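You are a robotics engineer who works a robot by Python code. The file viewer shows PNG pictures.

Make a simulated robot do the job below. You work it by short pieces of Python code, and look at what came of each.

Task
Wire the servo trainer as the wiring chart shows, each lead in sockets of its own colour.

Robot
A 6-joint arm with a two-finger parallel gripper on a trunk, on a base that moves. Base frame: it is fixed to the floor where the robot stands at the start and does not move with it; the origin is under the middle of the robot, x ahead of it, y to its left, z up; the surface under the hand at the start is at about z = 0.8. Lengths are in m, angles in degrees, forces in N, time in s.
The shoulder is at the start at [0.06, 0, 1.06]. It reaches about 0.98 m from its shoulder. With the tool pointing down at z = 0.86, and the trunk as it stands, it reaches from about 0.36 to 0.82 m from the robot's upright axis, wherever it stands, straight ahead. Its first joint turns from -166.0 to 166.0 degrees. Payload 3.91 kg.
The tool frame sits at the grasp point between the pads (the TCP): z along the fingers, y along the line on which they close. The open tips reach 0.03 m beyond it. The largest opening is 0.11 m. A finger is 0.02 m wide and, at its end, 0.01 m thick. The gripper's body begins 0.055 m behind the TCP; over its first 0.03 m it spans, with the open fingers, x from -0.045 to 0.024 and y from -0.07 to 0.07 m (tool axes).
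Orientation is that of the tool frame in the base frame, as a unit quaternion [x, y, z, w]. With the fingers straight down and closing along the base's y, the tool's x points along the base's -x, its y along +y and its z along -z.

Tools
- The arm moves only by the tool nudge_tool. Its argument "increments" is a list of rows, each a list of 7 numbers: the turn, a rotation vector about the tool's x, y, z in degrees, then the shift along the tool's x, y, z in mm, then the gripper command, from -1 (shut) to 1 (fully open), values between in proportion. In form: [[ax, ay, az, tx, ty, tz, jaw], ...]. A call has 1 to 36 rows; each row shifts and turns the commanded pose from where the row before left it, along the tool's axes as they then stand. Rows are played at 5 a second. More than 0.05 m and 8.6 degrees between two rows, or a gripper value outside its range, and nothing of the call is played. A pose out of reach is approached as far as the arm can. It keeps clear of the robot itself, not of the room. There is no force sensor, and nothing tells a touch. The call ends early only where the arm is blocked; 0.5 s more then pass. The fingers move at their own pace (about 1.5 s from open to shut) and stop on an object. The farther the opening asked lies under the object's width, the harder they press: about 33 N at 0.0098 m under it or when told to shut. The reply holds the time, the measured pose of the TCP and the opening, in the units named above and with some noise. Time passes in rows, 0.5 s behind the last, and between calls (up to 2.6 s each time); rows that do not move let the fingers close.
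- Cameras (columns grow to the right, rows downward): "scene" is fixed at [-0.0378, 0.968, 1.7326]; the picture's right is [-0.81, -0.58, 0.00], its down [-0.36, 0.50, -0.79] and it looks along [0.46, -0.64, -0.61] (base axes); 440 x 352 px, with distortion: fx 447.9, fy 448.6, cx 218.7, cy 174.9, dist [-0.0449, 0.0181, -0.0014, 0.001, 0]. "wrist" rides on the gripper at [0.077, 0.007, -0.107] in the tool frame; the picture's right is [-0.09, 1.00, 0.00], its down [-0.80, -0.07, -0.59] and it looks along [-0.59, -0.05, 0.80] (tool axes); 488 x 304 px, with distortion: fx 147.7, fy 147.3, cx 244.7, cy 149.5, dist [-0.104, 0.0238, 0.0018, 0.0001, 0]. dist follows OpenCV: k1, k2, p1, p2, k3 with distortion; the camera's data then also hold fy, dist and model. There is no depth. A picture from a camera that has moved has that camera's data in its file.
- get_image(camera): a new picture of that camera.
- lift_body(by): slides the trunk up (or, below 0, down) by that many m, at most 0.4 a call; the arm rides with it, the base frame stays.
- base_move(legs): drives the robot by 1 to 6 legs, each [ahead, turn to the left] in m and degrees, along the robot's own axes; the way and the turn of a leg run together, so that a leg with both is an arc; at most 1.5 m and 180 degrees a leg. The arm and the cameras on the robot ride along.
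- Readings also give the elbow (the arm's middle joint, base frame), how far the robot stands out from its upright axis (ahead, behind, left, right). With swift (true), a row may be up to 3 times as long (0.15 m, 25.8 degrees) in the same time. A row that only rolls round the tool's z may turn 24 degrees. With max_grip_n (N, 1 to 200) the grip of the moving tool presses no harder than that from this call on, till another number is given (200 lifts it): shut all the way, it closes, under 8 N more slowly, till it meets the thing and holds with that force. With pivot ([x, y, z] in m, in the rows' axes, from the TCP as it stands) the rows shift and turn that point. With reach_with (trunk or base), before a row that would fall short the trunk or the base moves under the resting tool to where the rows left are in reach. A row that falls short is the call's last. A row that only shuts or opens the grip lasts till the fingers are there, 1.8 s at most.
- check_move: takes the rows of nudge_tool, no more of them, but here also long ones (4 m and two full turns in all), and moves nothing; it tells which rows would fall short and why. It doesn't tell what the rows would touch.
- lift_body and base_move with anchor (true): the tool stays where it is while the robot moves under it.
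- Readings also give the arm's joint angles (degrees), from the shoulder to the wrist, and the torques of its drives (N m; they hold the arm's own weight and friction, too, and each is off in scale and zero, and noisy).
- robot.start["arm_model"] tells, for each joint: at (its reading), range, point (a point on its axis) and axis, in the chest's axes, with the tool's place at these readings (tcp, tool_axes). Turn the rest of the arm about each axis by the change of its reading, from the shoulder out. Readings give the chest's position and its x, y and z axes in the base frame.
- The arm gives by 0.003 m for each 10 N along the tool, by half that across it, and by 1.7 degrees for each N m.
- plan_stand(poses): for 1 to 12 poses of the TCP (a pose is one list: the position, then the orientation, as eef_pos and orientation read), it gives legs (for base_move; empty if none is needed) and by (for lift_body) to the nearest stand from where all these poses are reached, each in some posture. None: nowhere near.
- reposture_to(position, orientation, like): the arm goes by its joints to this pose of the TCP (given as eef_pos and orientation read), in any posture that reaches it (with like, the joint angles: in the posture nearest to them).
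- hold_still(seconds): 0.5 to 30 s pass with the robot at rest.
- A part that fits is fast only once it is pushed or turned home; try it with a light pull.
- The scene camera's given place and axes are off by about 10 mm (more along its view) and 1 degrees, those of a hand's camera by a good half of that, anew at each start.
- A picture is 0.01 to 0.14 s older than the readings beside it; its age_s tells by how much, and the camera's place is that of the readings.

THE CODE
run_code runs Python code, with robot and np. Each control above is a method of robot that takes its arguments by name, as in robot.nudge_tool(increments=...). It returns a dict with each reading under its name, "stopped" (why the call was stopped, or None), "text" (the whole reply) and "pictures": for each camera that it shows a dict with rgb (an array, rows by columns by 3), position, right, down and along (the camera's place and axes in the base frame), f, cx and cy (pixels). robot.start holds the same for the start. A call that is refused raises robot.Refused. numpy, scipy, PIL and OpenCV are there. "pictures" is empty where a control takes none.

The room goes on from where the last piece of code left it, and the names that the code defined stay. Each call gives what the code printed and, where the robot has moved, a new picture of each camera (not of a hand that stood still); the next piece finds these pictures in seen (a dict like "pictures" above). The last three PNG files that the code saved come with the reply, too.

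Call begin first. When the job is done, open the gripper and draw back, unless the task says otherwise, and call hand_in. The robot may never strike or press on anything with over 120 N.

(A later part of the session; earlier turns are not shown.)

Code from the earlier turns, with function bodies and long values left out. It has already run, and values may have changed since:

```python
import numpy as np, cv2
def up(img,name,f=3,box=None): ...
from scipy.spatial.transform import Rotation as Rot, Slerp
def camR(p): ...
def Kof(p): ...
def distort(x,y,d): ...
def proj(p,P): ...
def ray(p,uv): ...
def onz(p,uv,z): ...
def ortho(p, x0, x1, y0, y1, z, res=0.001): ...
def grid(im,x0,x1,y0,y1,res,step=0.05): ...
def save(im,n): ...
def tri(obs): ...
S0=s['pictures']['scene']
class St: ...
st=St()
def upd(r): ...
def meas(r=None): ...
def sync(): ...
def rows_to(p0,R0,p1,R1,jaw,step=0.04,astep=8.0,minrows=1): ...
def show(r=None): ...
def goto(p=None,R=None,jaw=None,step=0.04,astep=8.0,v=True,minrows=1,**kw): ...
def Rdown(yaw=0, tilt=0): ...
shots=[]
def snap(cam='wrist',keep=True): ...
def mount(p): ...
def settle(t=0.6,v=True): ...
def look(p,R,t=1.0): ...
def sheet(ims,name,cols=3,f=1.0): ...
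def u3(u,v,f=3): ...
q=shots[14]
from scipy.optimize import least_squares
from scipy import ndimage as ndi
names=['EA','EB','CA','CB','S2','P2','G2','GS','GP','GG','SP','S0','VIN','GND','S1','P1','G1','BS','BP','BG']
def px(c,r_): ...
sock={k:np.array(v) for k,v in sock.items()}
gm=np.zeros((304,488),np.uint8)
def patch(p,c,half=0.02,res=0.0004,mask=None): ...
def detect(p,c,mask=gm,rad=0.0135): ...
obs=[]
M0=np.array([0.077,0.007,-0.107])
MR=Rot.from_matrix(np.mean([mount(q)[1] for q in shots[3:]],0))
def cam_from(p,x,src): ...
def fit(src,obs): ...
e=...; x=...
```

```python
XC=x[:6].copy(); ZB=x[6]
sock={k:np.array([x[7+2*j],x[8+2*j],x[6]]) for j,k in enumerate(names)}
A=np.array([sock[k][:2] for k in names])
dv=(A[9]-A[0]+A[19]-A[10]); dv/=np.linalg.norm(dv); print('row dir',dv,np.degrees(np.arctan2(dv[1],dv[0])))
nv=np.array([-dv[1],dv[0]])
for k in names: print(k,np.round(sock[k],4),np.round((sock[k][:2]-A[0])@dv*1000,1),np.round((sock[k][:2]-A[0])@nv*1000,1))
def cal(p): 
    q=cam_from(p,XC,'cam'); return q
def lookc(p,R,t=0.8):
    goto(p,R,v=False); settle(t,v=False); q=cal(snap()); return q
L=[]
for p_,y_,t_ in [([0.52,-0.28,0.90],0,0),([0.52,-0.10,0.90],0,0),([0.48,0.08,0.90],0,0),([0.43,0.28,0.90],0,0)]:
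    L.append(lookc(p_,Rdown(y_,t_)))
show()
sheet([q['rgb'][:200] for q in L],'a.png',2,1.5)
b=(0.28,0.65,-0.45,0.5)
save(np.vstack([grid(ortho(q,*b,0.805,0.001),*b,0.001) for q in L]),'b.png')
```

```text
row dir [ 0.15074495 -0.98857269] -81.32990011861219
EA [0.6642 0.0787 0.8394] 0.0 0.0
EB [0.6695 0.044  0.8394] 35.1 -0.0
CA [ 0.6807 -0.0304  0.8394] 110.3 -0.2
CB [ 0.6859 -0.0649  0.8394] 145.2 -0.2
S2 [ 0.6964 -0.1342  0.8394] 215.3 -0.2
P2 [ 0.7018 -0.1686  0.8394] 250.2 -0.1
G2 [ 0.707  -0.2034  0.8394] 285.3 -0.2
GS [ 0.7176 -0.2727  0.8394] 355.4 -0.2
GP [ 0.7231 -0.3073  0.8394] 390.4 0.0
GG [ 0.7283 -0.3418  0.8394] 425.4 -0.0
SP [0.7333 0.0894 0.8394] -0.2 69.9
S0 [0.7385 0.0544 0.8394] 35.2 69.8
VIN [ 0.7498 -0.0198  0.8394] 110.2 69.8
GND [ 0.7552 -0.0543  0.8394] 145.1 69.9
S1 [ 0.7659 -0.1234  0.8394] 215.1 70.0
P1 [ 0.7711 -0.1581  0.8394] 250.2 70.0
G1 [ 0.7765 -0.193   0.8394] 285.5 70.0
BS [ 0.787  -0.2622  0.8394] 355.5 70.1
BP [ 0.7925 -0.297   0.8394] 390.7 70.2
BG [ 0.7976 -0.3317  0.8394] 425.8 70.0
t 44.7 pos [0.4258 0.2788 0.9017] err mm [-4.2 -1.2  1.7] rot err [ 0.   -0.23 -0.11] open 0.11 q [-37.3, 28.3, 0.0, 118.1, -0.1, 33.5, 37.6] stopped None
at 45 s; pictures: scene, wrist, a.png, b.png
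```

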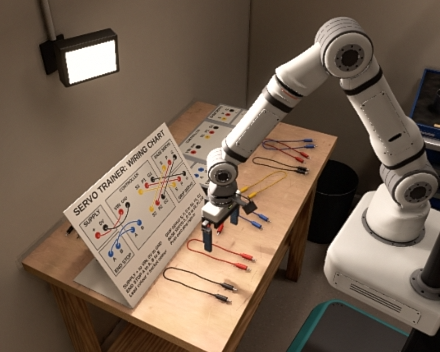

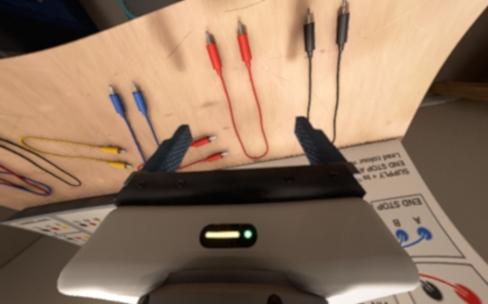

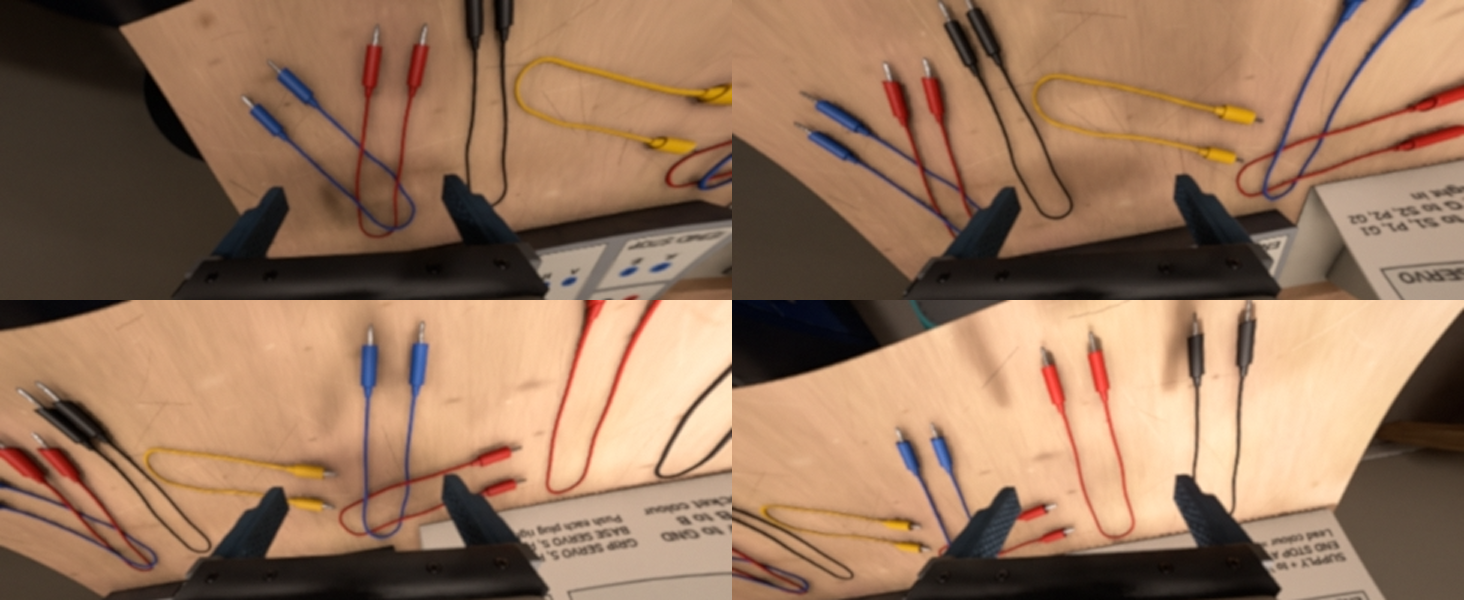

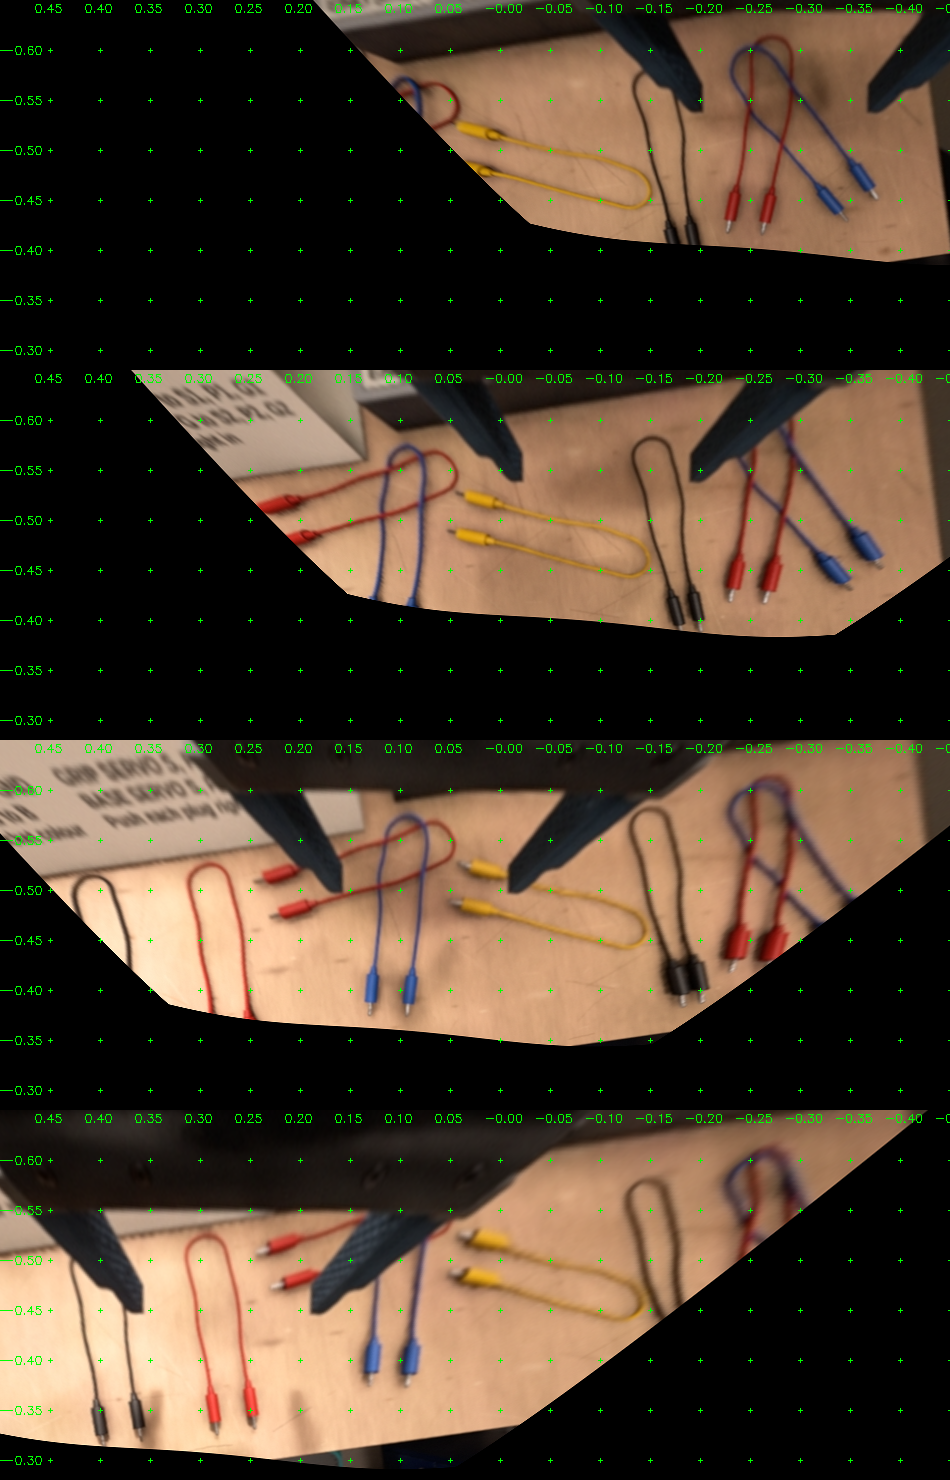

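```python
M0=np.mean([mount(q)[0] for q in shots[3:]],0); print(M0)
q1=lookc([0.50,0.27,1.0],Rdown(8,20)); show()
# rectify on the chart plane
def planeview(p,o,ex,ey,w,h,res=0.0004):
    a=np.arange(0,w,res); b=np.arange(0,h,res); A_,B_=np.meshgrid(a,b)
    P=o+A_[...,None]*ex+B_[...,None]*ey
    uv=np.nan_to_num(proj(p,P),nan=-10).astype(np.float32)
    return cv2.remap(p['rgb'],uv[...,0],uv[...,1],cv2.INTER_CUBIC)
up(np.rot90(q1['rgb'][:190],2),'a.png',3)
q2=lookc([0.47,0.27,1.10],Rdown(8,35)); show()
up(np.rot90(q2['rgb'][:190],2),'b.png',3)
```

```text
[ 0.0776149   0.0069152  -0.10734877]
t 46.7 pos [0.499  0.2698 1.0028] err mm [-1.  -0.2  2.8] rot err [-0.05  0.13  0.15] open 0.11 q [-35.1, 18.3, 0.0, 116.2, -18.6, 28.9, 42.0] stopped None
t 48.5 pos [0.4737 0.2695 1.1021] err mm [ 3.7 -0.5  2.1] rot err [0.28 0.   0.27] open 0.11 q [-40.5, 4.2, 0.0, 121.6, -38.8, 29.1, 62.5] stopped None
at 48 s; pictures: scene, wrist, a.png, b.png
```

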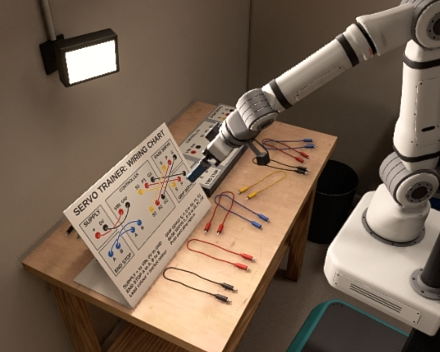

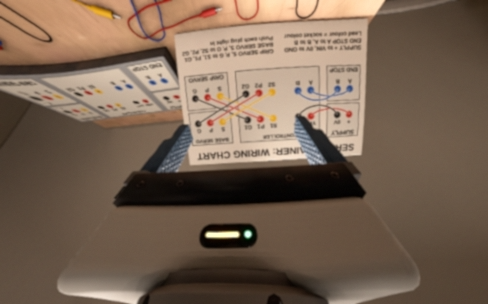

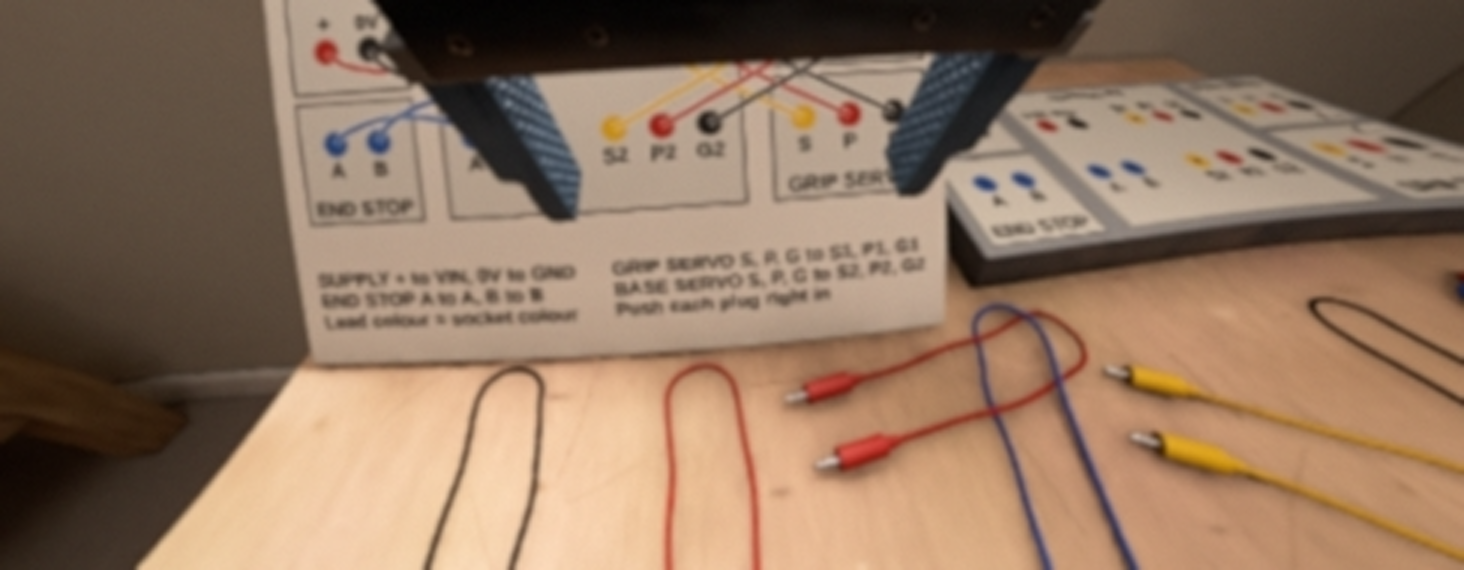

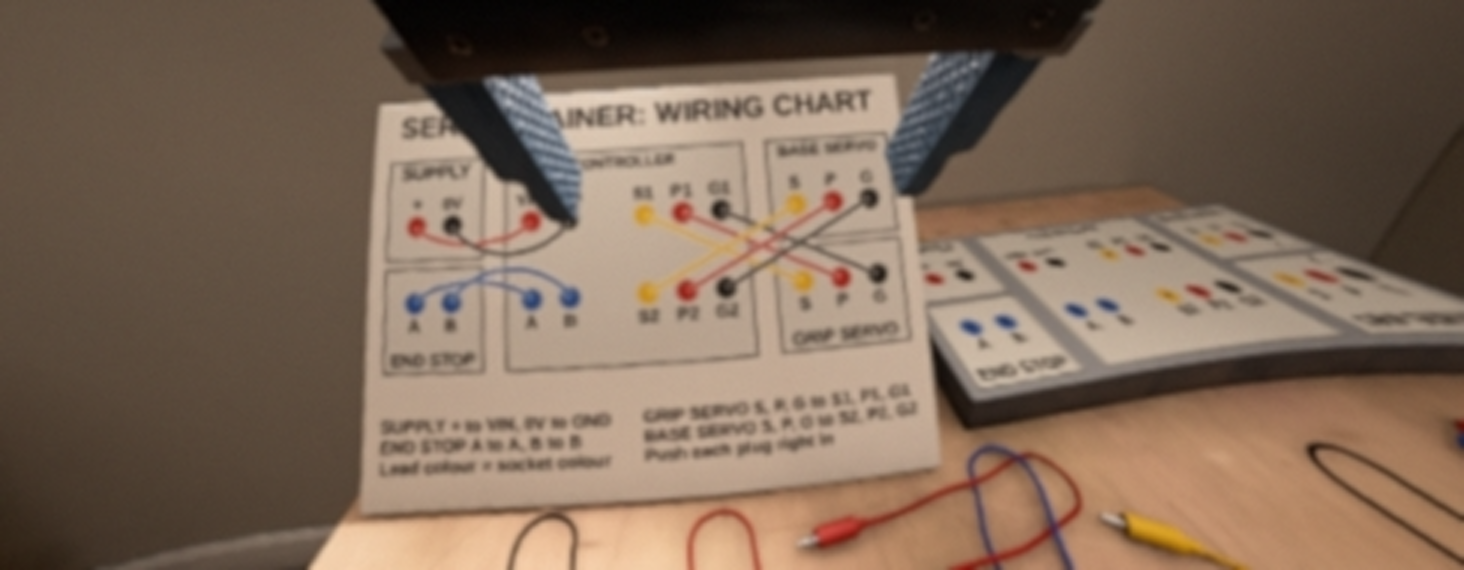

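```python
def tcp_of(p):
    R=Rot.from_matrix(camR(p))*MR.inv()
    return p['position']-R.apply(M0),R
P=np.array([0.47,0.38,1.25])
c=P+np.array([-0.06,-0.04,0.03]); yv=S0['position']-c; yv/=np.linalg.norm(yv)
zv=np.array([0.81,0.58,0.]); zv-=yv*(zv@yv); zv/=np.linalg.norm(zv); xv=np.cross(yv,zv)
Rs=Rot.from_matrix(np.array([xv,yv,zv]).T)
print(robot.check_move(increments=rows_to(st.p,st.R,P,Rs,1.0,step=0.1,astep=20))['text'])
goto([0.45,0.3,1.2]); goto(P,Rs); settle()
sc=snap('scene'); w=snap(); tp,tR=tcp_of(w)
Mx=tR.as_matrix()
im=planeview(sc,tp+Mx[:,2]*0.06-Mx[:,0]*0.12,-Mx[:,2],Mx[:,0],0.40,0.28,0.0004)
for zz in np.arange(0.06,-0.34,-0.02):
    for xx in np.arange(-0.12,0.16,0.02):
        cv2.drawMarker(im,(int((0.06-zz)/0.0004),int((xx+0.12)/0.0004)),(255,0,0) if abs(xx)<1e-6 or abs(zz)<1e-6 else (0,255,0),cv2.MARKER_CROSS,4,1)
save(im,'a.png')
```

```text
would fall short: row 3, 4 (row 3: joint 6 at its end (1 is at the shoulder); short by 0.01 m and 5.0 degrees; another posture of the arm reaches the last pose; with reach_with the robot looks for a place from which the rows are in reach)
t 49.5 pos [0.4506 0.3007 1.2033] err mm [0.6 0.7 3.3] rot err [ 0.17 -0.    0.23] open 0.11 q [-46.0, -0.8, 0.0, 110.5, -29.5, 45.2, 54.2] stopped None
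t 51.4 pos [0.4652 0.3617 1.2372] err mm [ -4.8 -18.3 -12.8] rot err [-11.76   9.76  -2.82] open 0.11 q [-47.2, -2.9, 0.0, 126.1, -140.1, 23.0, 172.4] stopped None
t 52.0 pos [0.4652 0.3613 1.2373] err mm [ -4.8 -18.7 -12.7] rot err [-11.64   9.7   -2.75] open 0.11 q [-47.2, -2.9, 0.0, 126.1, -140.1, 23.0, 172.4] stopped None
at 52 s; pictures: scene, wrist, a.png
```

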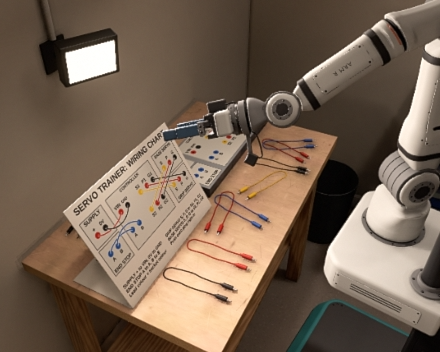

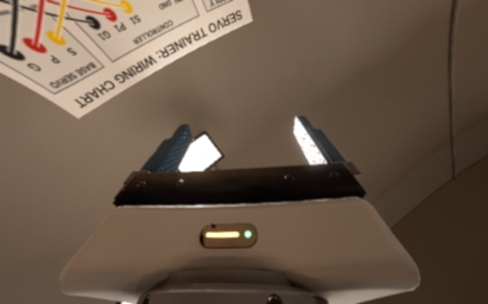

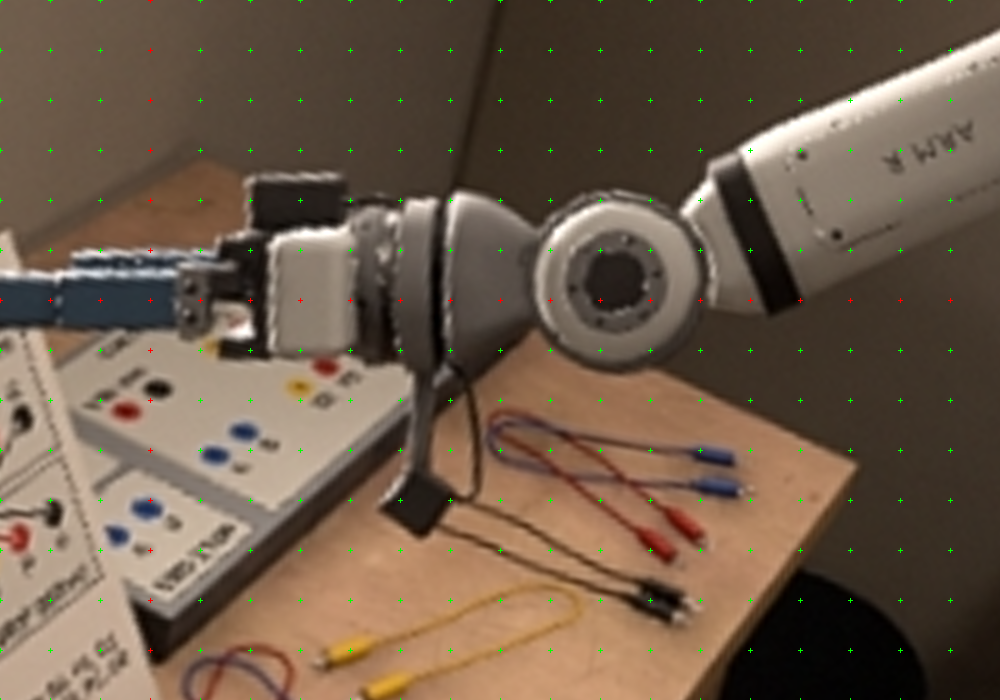

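```python
for q in shots[3:]:
    tp,tR=tcp_of(q); print(q['id'],np.round((tp-q['cp'])*1000,1),np.round((q['tp']-q['cp'])*1000,1),np.round(np.degrees((tR*q['cR'].inv()).as_rotvec()),2))
def pose():
    g=robot.get_image(camera='wrist'); return tcp_of(g['pictures']['wrist'])
def sync():
    st.p,st.R=pose()
def err():
    tp,tR=pose(); return np.round((tp-st.p)*1000,2),np.round(np.degrees((tR*st.R.inv()).as_rotvec()),2)
sync()
r=goto([0.45,0.3,1.2],Rdown(8,35)); print(r['text']); settle(); print(err())
r=goto([0.45,0.11,0.95],Rdown(0,0)); settle(); print(err())
```

```text
3 [-2.9  2.2  0.7] [-2.1  1.6 -0.2] [-0.08  0.03 -0.04]
4 [-1.5 -1.7 -0.4] [-2.6 -1.1 -0.7] [0.09 0.1  0.02]
5 [-1.2  0.3  1.5] [-0.3  1.3  0. ] [0.01 0.05 0.09]
6 [-1.4 -1.4 -0.6] [-0.6 -1.1 -0.2] [-0.03  0.27  0.12]
7 [-1.1 -0.9 -0.6] [-3.   0.6 -0.9] [-0.05 -0.2   0.25]
8 [-0.9  1.4 -0.6] [-0.8  2.  -0.3] [-0.01 -0.01  0.13]
9 [-1.2 -1.8  0.3] [-0.2 -0.7  0.8] [0.07 0.12 0.4 ]
10 [-1.  -0.2 -0.9] [-0.6  0.  -0.4] [ 0.27  0.08 -0.19]
11 [-0.9  1.9  0.4] [-0.8  0.9  1.3] [-0.06  0.03 -0.14]
12 [-1.   0.8 -1.2] [ 0.7 -0.1 -0.1] [-0.12  0.14 -0.07]
13 [-1.3  0.1 -0.2] [-0.3  0.3 -0.2] [0.19 0.06 0.31]
14 [-0.4  1.3 -1.8] [ 0.3  0.1 -0.5] [ 0.03 -0.15 -0.13]
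15 [-2.   0.1 -1.1] [-0.6 -0.9 -1. ] [ 0.02 -0.18 -0.09]
16 [-2.8 -0.6  1.6] [-2.3 -0.1  0.7] [-0.04 -0.23 -0.18]
17 [-3.  -0.2 -0.5] [-2.7  0.  -1.3] [ 0.09 -0.18 -0.16]
18 [-4.9 -1.5  1.9] [-4.2 -1.2  1.7] [ 0.09 -0.18 -0.2 ]
19 [-0.3 -0.   2.2] [-1.  -0.2  2.8] [-0.03  0.06  0.21]
20 [ 2.9 -1.1  2. ] [ 3.7 -0.5  2.1] [ 0.2  -0.12  0.22]
21 [ -5.8 -20.3 -11.6] [ -4.8 -18.7 -12.7] [-11.73   9.69  -2.81]
t 53.7 pos [0.4501 0.3013 1.2013] err mm [0.1 1.3 1.3] rot err [0.24 0.03 0.01] open 0.11 q [-45.9, -0.5, 0.0, 110.6, -29.6, 44.9, 54.6] stopped None
time_s: 53.7
eef_pos: [0.4501, 0.3013, 1.2013]
orientation: [-0.066, 0.952, 0.023, 0.3]
opening: 0.11
joint angles: [-45.9, -0.5, 0.0, 110.6, -29.6, 44.9, 54.6]
joint torques: [-1.98, -9.22, 0.46, -9.7, -0.27, -0.51, 0.12]
elbow: [0.0845, 0.0255, 1.462]
joints allow a turn about the tool's z of: [110.0, -220.0]
trunk travel left (down, up): [-0.485, 0.125]
robot x, y, heading: [-0.0004, 0.0033, 0.4]
stands out: [0.484, 0.26, 0.371, 0.263]
chest position: [0.0007, 0.0001, 1.0604]
chest axes: [[1.0, 0.0, 0.0001], [0.0, 1.0, 0.0], [-0.0001, 0.0, 1.0]]
t 54.3 pos [0.4502 0.3014 1.2013] err mm [0.2 1.4 1.3] rot err [0.23 0.14 0.01] open 0.11 q [-46.0, -0.5, 0.0, 110.5, -29.5, 45.1, 54.5] stopped None
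(array([1.16, 1.08, 0.4 ]), array([ 0.16,  0.19, -0.05]))
t 56.4 pos [0.4485 0.1135 0.9493] err mm [-1.5  3.5 -0.7] rot err [0.34 0.46 0.  ] open 0.11 q [-16.1, 17.4, 0.0, 126.2, 0.8, 36.8, 15.6] stopped None
t 57.0 pos [0.4478 0.1149 0.9499] err mm [-2.2  4.9 -0.1] rot err [0.23 0.34 0.  ] open 0.11 q [-16.1, 17.4, 0.0, 126.1, 0.5, 36.8, 15.9] stopped None
(array([-1.83,  2.96,  0.31]), array([ 0.13,  0.39, -0.12]))
at 57 s; pictures: scene, wrist
```

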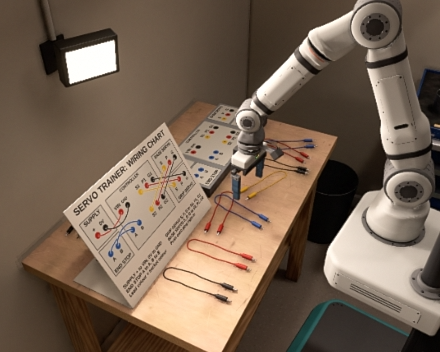

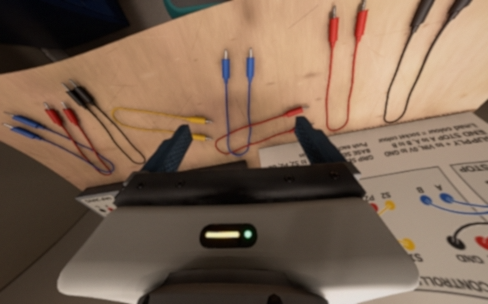

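```python
# regular grid model
U=np.array([0,35,110,145,215,250,285,355,390,425]*2)*0.001; V=np.array([0]*10+[70]*10)*0.001
def rg(x): 
    d=np.array([np.cos(x[2]),np.sin(x[2])]); n=np.array([-d[1],d[0]]); return x[:2]+np.outer(U,d)*x[3]+np.outer(V,n)*x[3]
o=least_squares(lambda x:(rg(x)-A).ravel(),[0.664,0.0787,-1.42,1]); print(o.x,np.abs(o.fun).max())
G=rg(o.x); sock={k:np.r_[G[j],ZB] for j,k in enumerate(names)}
YB=np.degrees(o.x[2])+90; print('board yaw',YB)
def vispose(q,keys=names,mask=gm):
    ob=[(k,detect(q,sock[k],mask)) for k in keys]; ob=[(k,d[0]) for k,d in ob if d is not None]
    def res(x):
        qq=dict(q); qq['position']=q['position']+x[:3]
        return np.concatenate([proj(qq,sock[k])-uv for k,uv in ob])
    o=least_squares(res,np.zeros(3),x_scale=0.001,loss='soft_l1',f_scale=0.3)
    return o.x,len(ob),np.sqrt((o.fun**2).mean())
goto([0.55,-0.1,0.97],Rdown(YB,15)); 
P0=np.array([0.76,-0.16,0.92])
goto(P0,Rdown(YB,30))
for d in [(0,0,0),(0,0,0),(1,0,0),(2,0,0),(3,0,0),(2,0,0),(1,0,0),(0,0,0),(0,1,0),(0,2,0),(0,1,0),(0,0,0),(0,0,-1),(0,0,-2),(0,0,-5),(0,0,-10),(0,0,-5),(0,0,0)]:
    goto(P0+np.array(d)*0.001,v=False); settle(0.5,v=False); w=snap(keep=False); tp,tR=tcp_of(w)
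    dx,n,rms=vispose(cal(w))
    print(d,'eef',np.round((meas()[0]-P0)*1000,1),'cam',np.round((tp-P0)*1000,1),'vis',np.round((tp+dx-P0)*1000,1),n,round(rms,2),np.round(np.degrees((tR*st.R.inv()).as_rotvec()),2),st.last['joint torques'])
```

```text
[ 0.66404698  0.07865056 -1.41929465  1.00131415] 0.00023907100616704646
board yaw 8.68040657320256
t 58.7 pos [ 0.5482 -0.1004  0.9674] err mm [-1.8 -0.4 -2.6] rot err [0.2  0.38 0.14] open 0.11 q [13.9, 20.9, 0.0, 118.0, 12.3, 28.1, -32.9] stopped None
t 60.4 pos [ 0.7556 -0.1602  0.919 ] err mm [-4.4 -0.2 -1. ] rot err [-0.14  0.36 -0.28] open 0.11 q [16.4, 46.3, 0.0, 84.1, 29.1, 25.2, -48.6] stopped None
(0, 0, 0) eef [-3.   0.3 -1.5] cam [-2.2  0.7 -0.4] vis [-2.9  0.3 -0.7] 16 0.15 [-0.16  0.26 -0.25] [-1.12, -21.96, 0.45, -8.66, 0.4, -0.51, 0.09]
(0, 0, 0) eef [-3.   0.3 -1.5] cam [-2.4  0.7 -0.4] vis [-2.9  0.4 -0.7] 16 0.15 [-0.16  0.26 -0.24] [-1.43, -22.07, 0.3, -8.58, 0.38, -0.54, 0.05]
(1, 0, 0) eef [-1.1 -0.4 -0.5] cam [-1.7  0.4 -1. ] vis [-1.1 -0.  -0.5] 16 0.15 [-0.16  0.26 -0.24] [-1.1, -22.09, 0.3, -8.24, 0.43, -0.56, 0.09]
(2, 0, 0) eef [ 1.1  0.2 -2. ] cam [ 0.1  0.2 -2. ] vis [ 0.6 -0.6 -1.9] 14 0.13 [-0.02  0.28 -0.22] [-1.39, -22.22, 0.46, -8.51, 0.4, -0.51, 0.03]
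(3, 0, 0) eef [ 2.1  1.1 -1. ] cam [ 2.  -0.  -1.4] vis [ 1.5  0.5 -1.1] 14 0.21 [-0.17  0.3  -0.32] [-1.22, -22.05, 0.13, -8.82, 0.38, -0.55, 0.04]
(2, 0, 0) eef [ 0.8  0.8 -0.3] cam [ 0.4  1.2 -1.6] vis [ 0.6  0.5 -1. ] 14 0.12 [-0.12  0.32 -0.25] [-1.27, -21.61, 0.14, -8.59, 0.4, -0.54, 0.02]
(1, 0, 0) eef [ 0.1 -0.5 -1.4] cam [ 0.4  0.2 -1.4] vis [-0.4 -0.3 -1.6] 14 0.13 [-0.11  0.27 -0.25] [-1.43, -21.94, 0.04, -8.82, 0.41, -0.52, 0.05]
(0, 0, 0) eef [-1.   0.5 -1.8] cam [-0.8  0.9 -2.3] vis [-1.4 -0.2 -1.9] 15 0.14 [-0.1   0.32 -0.19] [-1.23, -21.93, 0.32, -8.77, 0.35, -0.55, 0.06]
(0, 1, 0) eef [-1.8  2.5 -2.2] cam [-2.6  1.  -3. ] vis [-2.2  1.6 -1.9] 16 0.26 [-0.2   0.27 -0.14] [-1.25, -21.58, 0.18, -8.79, 0.46, -0.55, 0.06]
(0, 2, 0) eef [-2.2  3.6 -1.8] cam [-2.5  3.4 -0.5] vis [-2.6  2.7 -1.4] 16 0.12 [-0.13  0.35 -0.22] [-1.3, -21.79, 0.14, -8.56, 0.42, -0.56, 0.06]
(0, 1, 0) eef [-2.2  1.7 -1.9] cam [-1.5  1.9 -2.6] vis [-1.7  1.7 -2.4] 16 0.15 [-0.11  0.3  -0.28] [-1.29, -21.92, 0.39, -8.68, 0.41, -0.56, 0.06]
(0, 0, 0) eef [-3.1  1.5 -1.9] cam [-2.4  0.9 -1.9] vis [-2.4  0.9 -2.6] 16 0.15 [-0.01  0.24 -0.24] [-1.44, -21.88, 0.49, -8.74, 0.36, -0.52, 0.02]
(0, 0, -1) eef [-2.9  1.4 -2.3] cam [-2.2  0.9 -2.3] vis [-2.2  0.8 -3. ] 16 0.14 [-0.01  0.24 -0.24] [-1.32, -21.78, 0.16, -8.58, 0.4, -0.55, 0.06]
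(0, 0, -2) eef [-1.8  2.5 -4.4] cam [-2.5 -0.1 -5. ] vis [-1.6  0.7 -4.1] 16 0.18 [-0.11  0.26 -0.18] [-1.22, -22.0, 0.22, -8.55, 0.4, -0.52, 0.05]
(0, 0, -5) eef [-1.9  0.5 -6.8] cam [-1.   0.6 -6.1] vis [-1.3  0.8 -6.5] 15 0.14 [-0.13  0.27 -0.26] [-1.15, -21.88, 0.3, -8.58, 0.4, -0.53, 0.06]
(0, 0, -10) eef [ -1.    1.4 -12.1] cam [ -0.9   1.6 -12. ] vis [ -1.2   1.  -12.1] 15 0.27 [-0.15  0.26 -0.37] [-1.51, -22.09, 0.26, -8.59, 0.43, -0.54, 0.07]
(0, 0, -5) eef [-1.6  0.3 -7.3] cam [-1.3  0.4 -7.7] vis [-1.5  0.3 -6.8] 15 0.15 [-0.14  0.32 -0.28] [-1.17, -22.21, 0.26, -8.58, 0.4, -0.52, 0.09]
(0, 0, 0) eef [-1.3  1.5 -2.3] cam [-0.3  0.2 -2. ] vis [-1.2  0.2 -2.2] 16 0.13 [-0.14  0.35 -0.23] [-1.38, -21.77, 0.25, -8.6, 0.42, -0.55, 0.01]
at 79 s; pictures: scene, wrist
```

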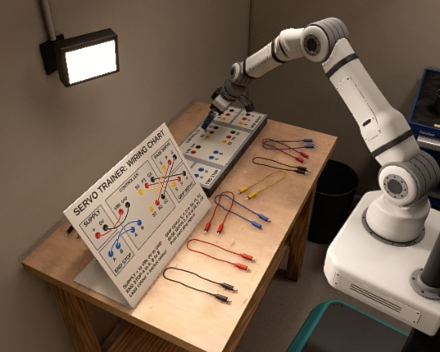

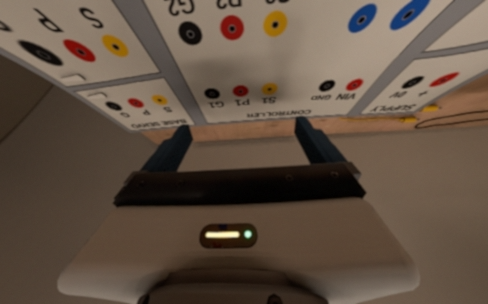

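```python
def jw(w): return float(np.clip(w/0.055-1,-1,1))
def grip(w,**kw):
    st.jaw=jw(w)
    r=upd(robot.nudge_tool(increments=[[0,0,0,0,0,0,st.jaw]],**kw)); return r
def B(u,v,z=0.0):
    d=np.array([np.sin(np.radians(YB)),-np.cos(np.radians(YB))]); n=np.array([-d[1],d[0]])
    return np.r_[sock['EA'][:2]+u*d+v*n,ZB+z]
T_ids=[]
for u,v in [(0.40,0.10),(0.40,0.04),(0.30,0.04),(0.30,0.10),(0.20,0.10),(0.20,0.04),(0.10,0.04),(0.10,0.10),(0.04,0.10),(0.04,0.04)]:
    z=0.065
    q=lookc(B(u,v,z),Rdown(YB,-5),0.6); T_ids.append(q['id'])
F=[]
goto(B(0.18,-0.06,0.06),Rdown(YB,0))
for w in (0.11,0.08,0.05,0.025,0.012,0.0):
    grip(w); settle(0.6,v=False); q=cal(snap()); F.append(q); print(q['open'])
sheet([q['rgb'][95:185,140:350] for q in F],'a.png',2,3.5)
sheet([shots[i]['rgb'][:180] for i in T_ids],'b.png',3)
```

```text
t 96.2 pos [ 0.6143 -0.0666  0.877 ] err mm [-17.6  41.7 -22.4] rot err [  1.57 -10.01   0.07] open 0.11 q [7.9, 37.5, 0.0, 106.1, 6.4, 26.9, -22.0] stopped None
0.11
0.0801
0.05
0.0251
0.0119
0.0001
at 104 s; pictures: scene, wrist, a.png, b.png
```

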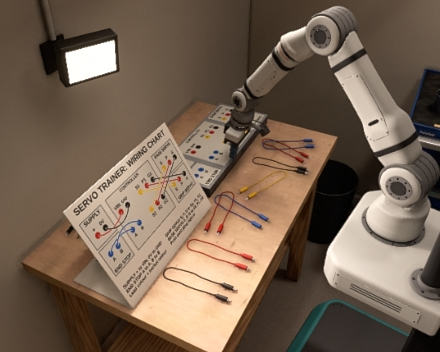

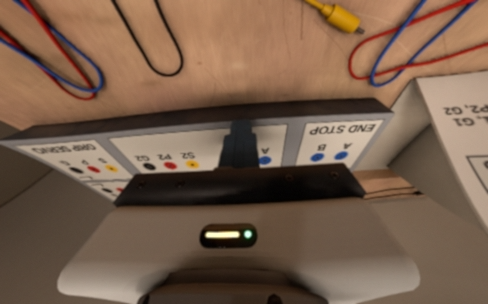

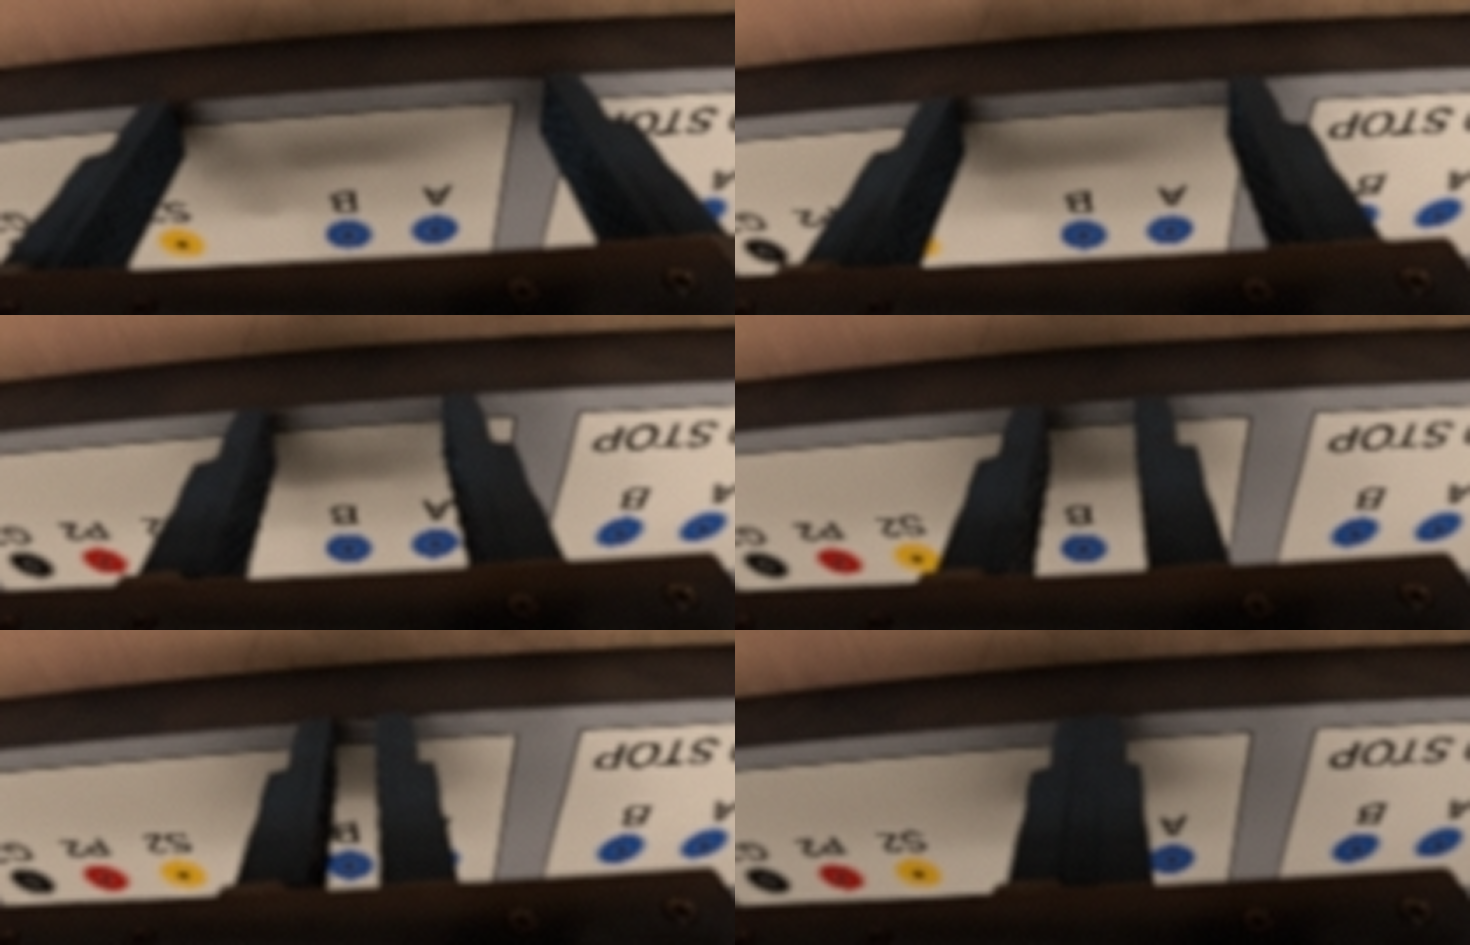

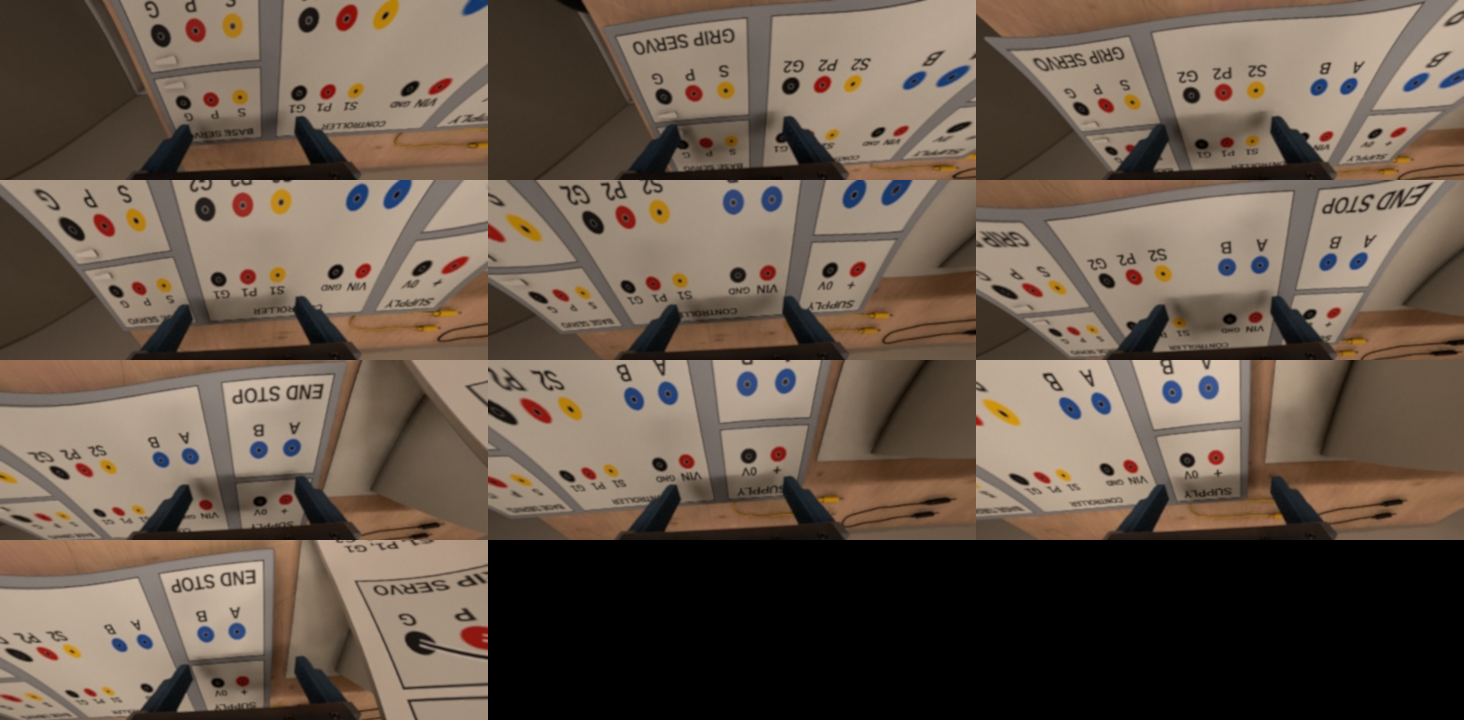

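```python
def mpose():
    a,Ra=pose(); b,Rb=meas()
    return (a+b)/2, Ra
def sync():
    st.p,st.R=mpose()
def chk(p,R,p0=None,R0=None):
    p0=st.p if p0 is None else p0; R0=st.R if R0 is None else R0
    rows=rows_to(p0,R0,np.array(p,float),R,st.jaw,0.04,8)
    if len(rows)>36: rows=rows_to(p0,R0,np.array(p,float),R,st.jaw,0.1,20)
    return robot.check_move(increments=rows)
def play(rows,p,R,v=True,tol=0.008,check=True,**kw):
    if check:
        c=robot.check_move(increments=rows[:36])
        if 'would fall short' in c['text']:
            raise RuntimeError('unreachable: '+c['text'])
    for i in range(0,len(rows),36):
        r=upd(robot.nudge_tool(increments=rows[i:i+36],**kw))
        if r['stopped'] or 'short' in r['text']:
            print('STOPPED',r['text']); settle(0.5,v=False); sync(); raise RuntimeError('stopped')
    st.p=np.array(p,float).copy(); st.R=R
    a,Ra=meas()
    if np.linalg.norm(a-st.p)>tol or np.degrees((Ra*R.inv()).magnitude())>2:
        settle(0.7,v=False); a,Ra=meas()
        if np.linalg.norm(a-st.p)>tol or np.degrees((Ra*R.inv()).magnitude())>2:
            show(); print(r['text']); raise RuntimeError('off track (not synced)')
    if v: show()
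    return r
def goto(p=None,R=None,jaw=None,step=0.04,astep=8.0,v=True,minrows=1,**kw):
    p=st.p if p is None else np.array(p,float); R=st.R if R is None else R
    if jaw is not None: st.jaw=jaw
    rows=rows_to(st.p,st.R,p,R,st.jaw,step,astep,minrows)
    return play(rows,p,R,v=v,**kw)
sync()
print(chk(st.p+[0,0,0.05],st.R))
goto(st.p+[0,0,0.06])
for i in T_ids: print(i,np.round(tcp_of(shots[i])[0],3),shots[i]['q'])
sc=snap('scene')
d=np.abs(sc['rgb'].astype(int)-S0['rgb'].astype(int)).max(2)
up(np.hstack([sc['rgb'][80:352,20:350],np.repeat(np.clip(d[80:352,20:350,None]*4,0,255).astype(np.uint8),3,2)]),'a.png',2.2)
```

```text
{'stopped': None, 'text': 'every row is in reach', 'every row is in reach': '', 'pictures': {}}
t 105.1 pos [ 0.6157 -0.0682  0.9372] err mm [ 1.  -1.6 -0.1] rot err [ 0.07 -0.09 -0.05] open 0.0001 q [8.0, 31.7, 0.0, 104.6, 4.9, 34.3, -20.5] stopped None
22 [ 0.803 -0.258  0.907] [19.8, 78.6, 0.0, 15.6, 2.6, 81.5, -28.8]
23 [ 0.747 -0.266  0.896] [22.0, 61.1, 0.0, 53.5, 3.1, 61.3, -32.0]
24 [ 0.729 -0.172  0.896] [15.2, 53.2, 0.0, 69.6, 2.8, 52.7, -25.4]
25 [ 0.789 -0.164  0.908] [13.2, 62.4, 0.0, 49.0, 2.3, 64.0, -22.8]
26 [ 0.775 -0.061  0.907] [5.4, 56.6, 0.0, 60.9, 1.7, 57.8, -14.8]
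27 [ 0.718 -0.072  0.896] [6.7, 49.1, 0.0, 77.9, 2.1, 48.2, -16.7]
28 [0.701 0.027 0.893] [-2.2, 46.4, 0.0, 83.7, 1.1, 45.0, -7.1]
29 [0.758 0.034 0.908] [-2.5, 53.3, 0.0, 67.3, 0.9, 54.4, -6.6]
30 [0.749 0.093 0.91 ] [-7.6, 52.5, 0.0, 68.7, 0.4, 53.8, -1.3]
31 [0.69  0.085 0.898] [-7.6, 45.4, 0.0, 84.9, 0.4, 44.7, -1.3]
at 105 s; pictures: scene, wrist, a.png
```

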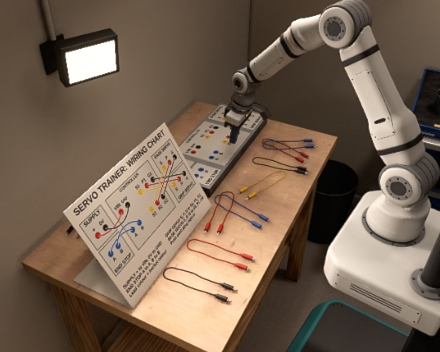

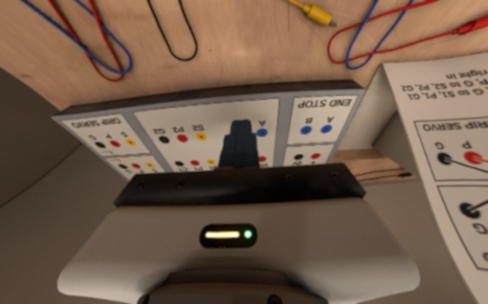

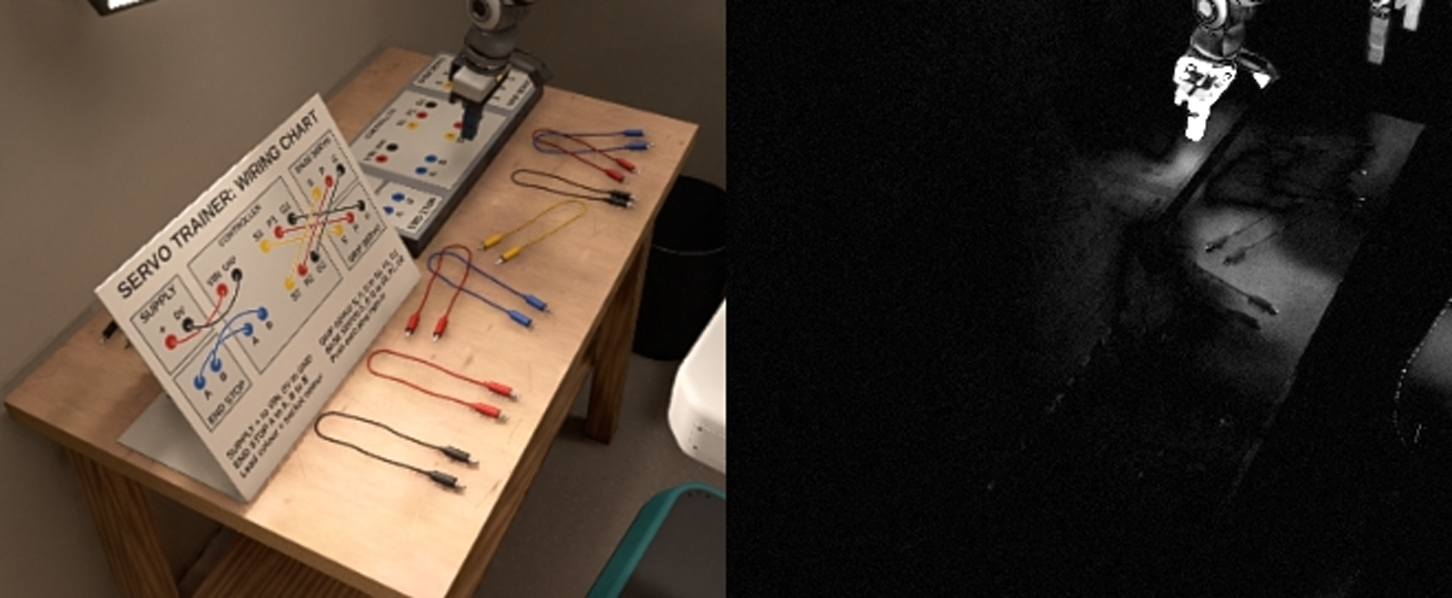

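```python
goto([0.43,0.0,0.94],Rdown(0,0))
F=[]
goto([0.40,-0.05,0.90],Rdown(0,-22))
for w in (0.0,0.012,0.025,0.05,0.08,0.11):
    grip(w); settle(0.6,v=False); q=cal(snap()); F.append(q); print(q['open'])
sheet([q['rgb'][95:185,140:350] for q in F],'a.png',2,3.5)
Pl=[]
Pl.append(lookc([0.45,0.11,0.865],Rdown(0,-5)))
Pl.append(lookc([0.44,0.11,0.865],Rdown(0,-30)))
Pl.append(lookc([0.43,0.11,0.865],Rdown(-60,0)))
Pl.append(lookc([0.41,0.09,0.865],Rdown(-90,0)))
sheet([q['rgb'][:180,100:400] for q in Pl],'b.png',2,2.4)
```

```text
t 106.6 pos [4.310e-01 1.000e-04 9.359e-01] err mm [ 1.   0.1 -4.1] rot err [ 0.11 -0.11 -0.23] open 0.0001 q [0.1, 15.4, 0.0, 132.7, 0.4, 31.7, -0.3] stopped None
t 107.6 pos [ 0.402  -0.0488  0.8979] err mm [ 2.   1.2 -2.1] rot err [ 0.41 -0.1  -0.31] open 0.0001 q [7.0, 27.3, 0.0, 125.2, -2.7, 49.3, -4.5] stopped None
0.0001
0.0119
0.025
0.05
0.0801
0.1099
at 125 s; pictures: scene, wrist, a.png, b.png
```

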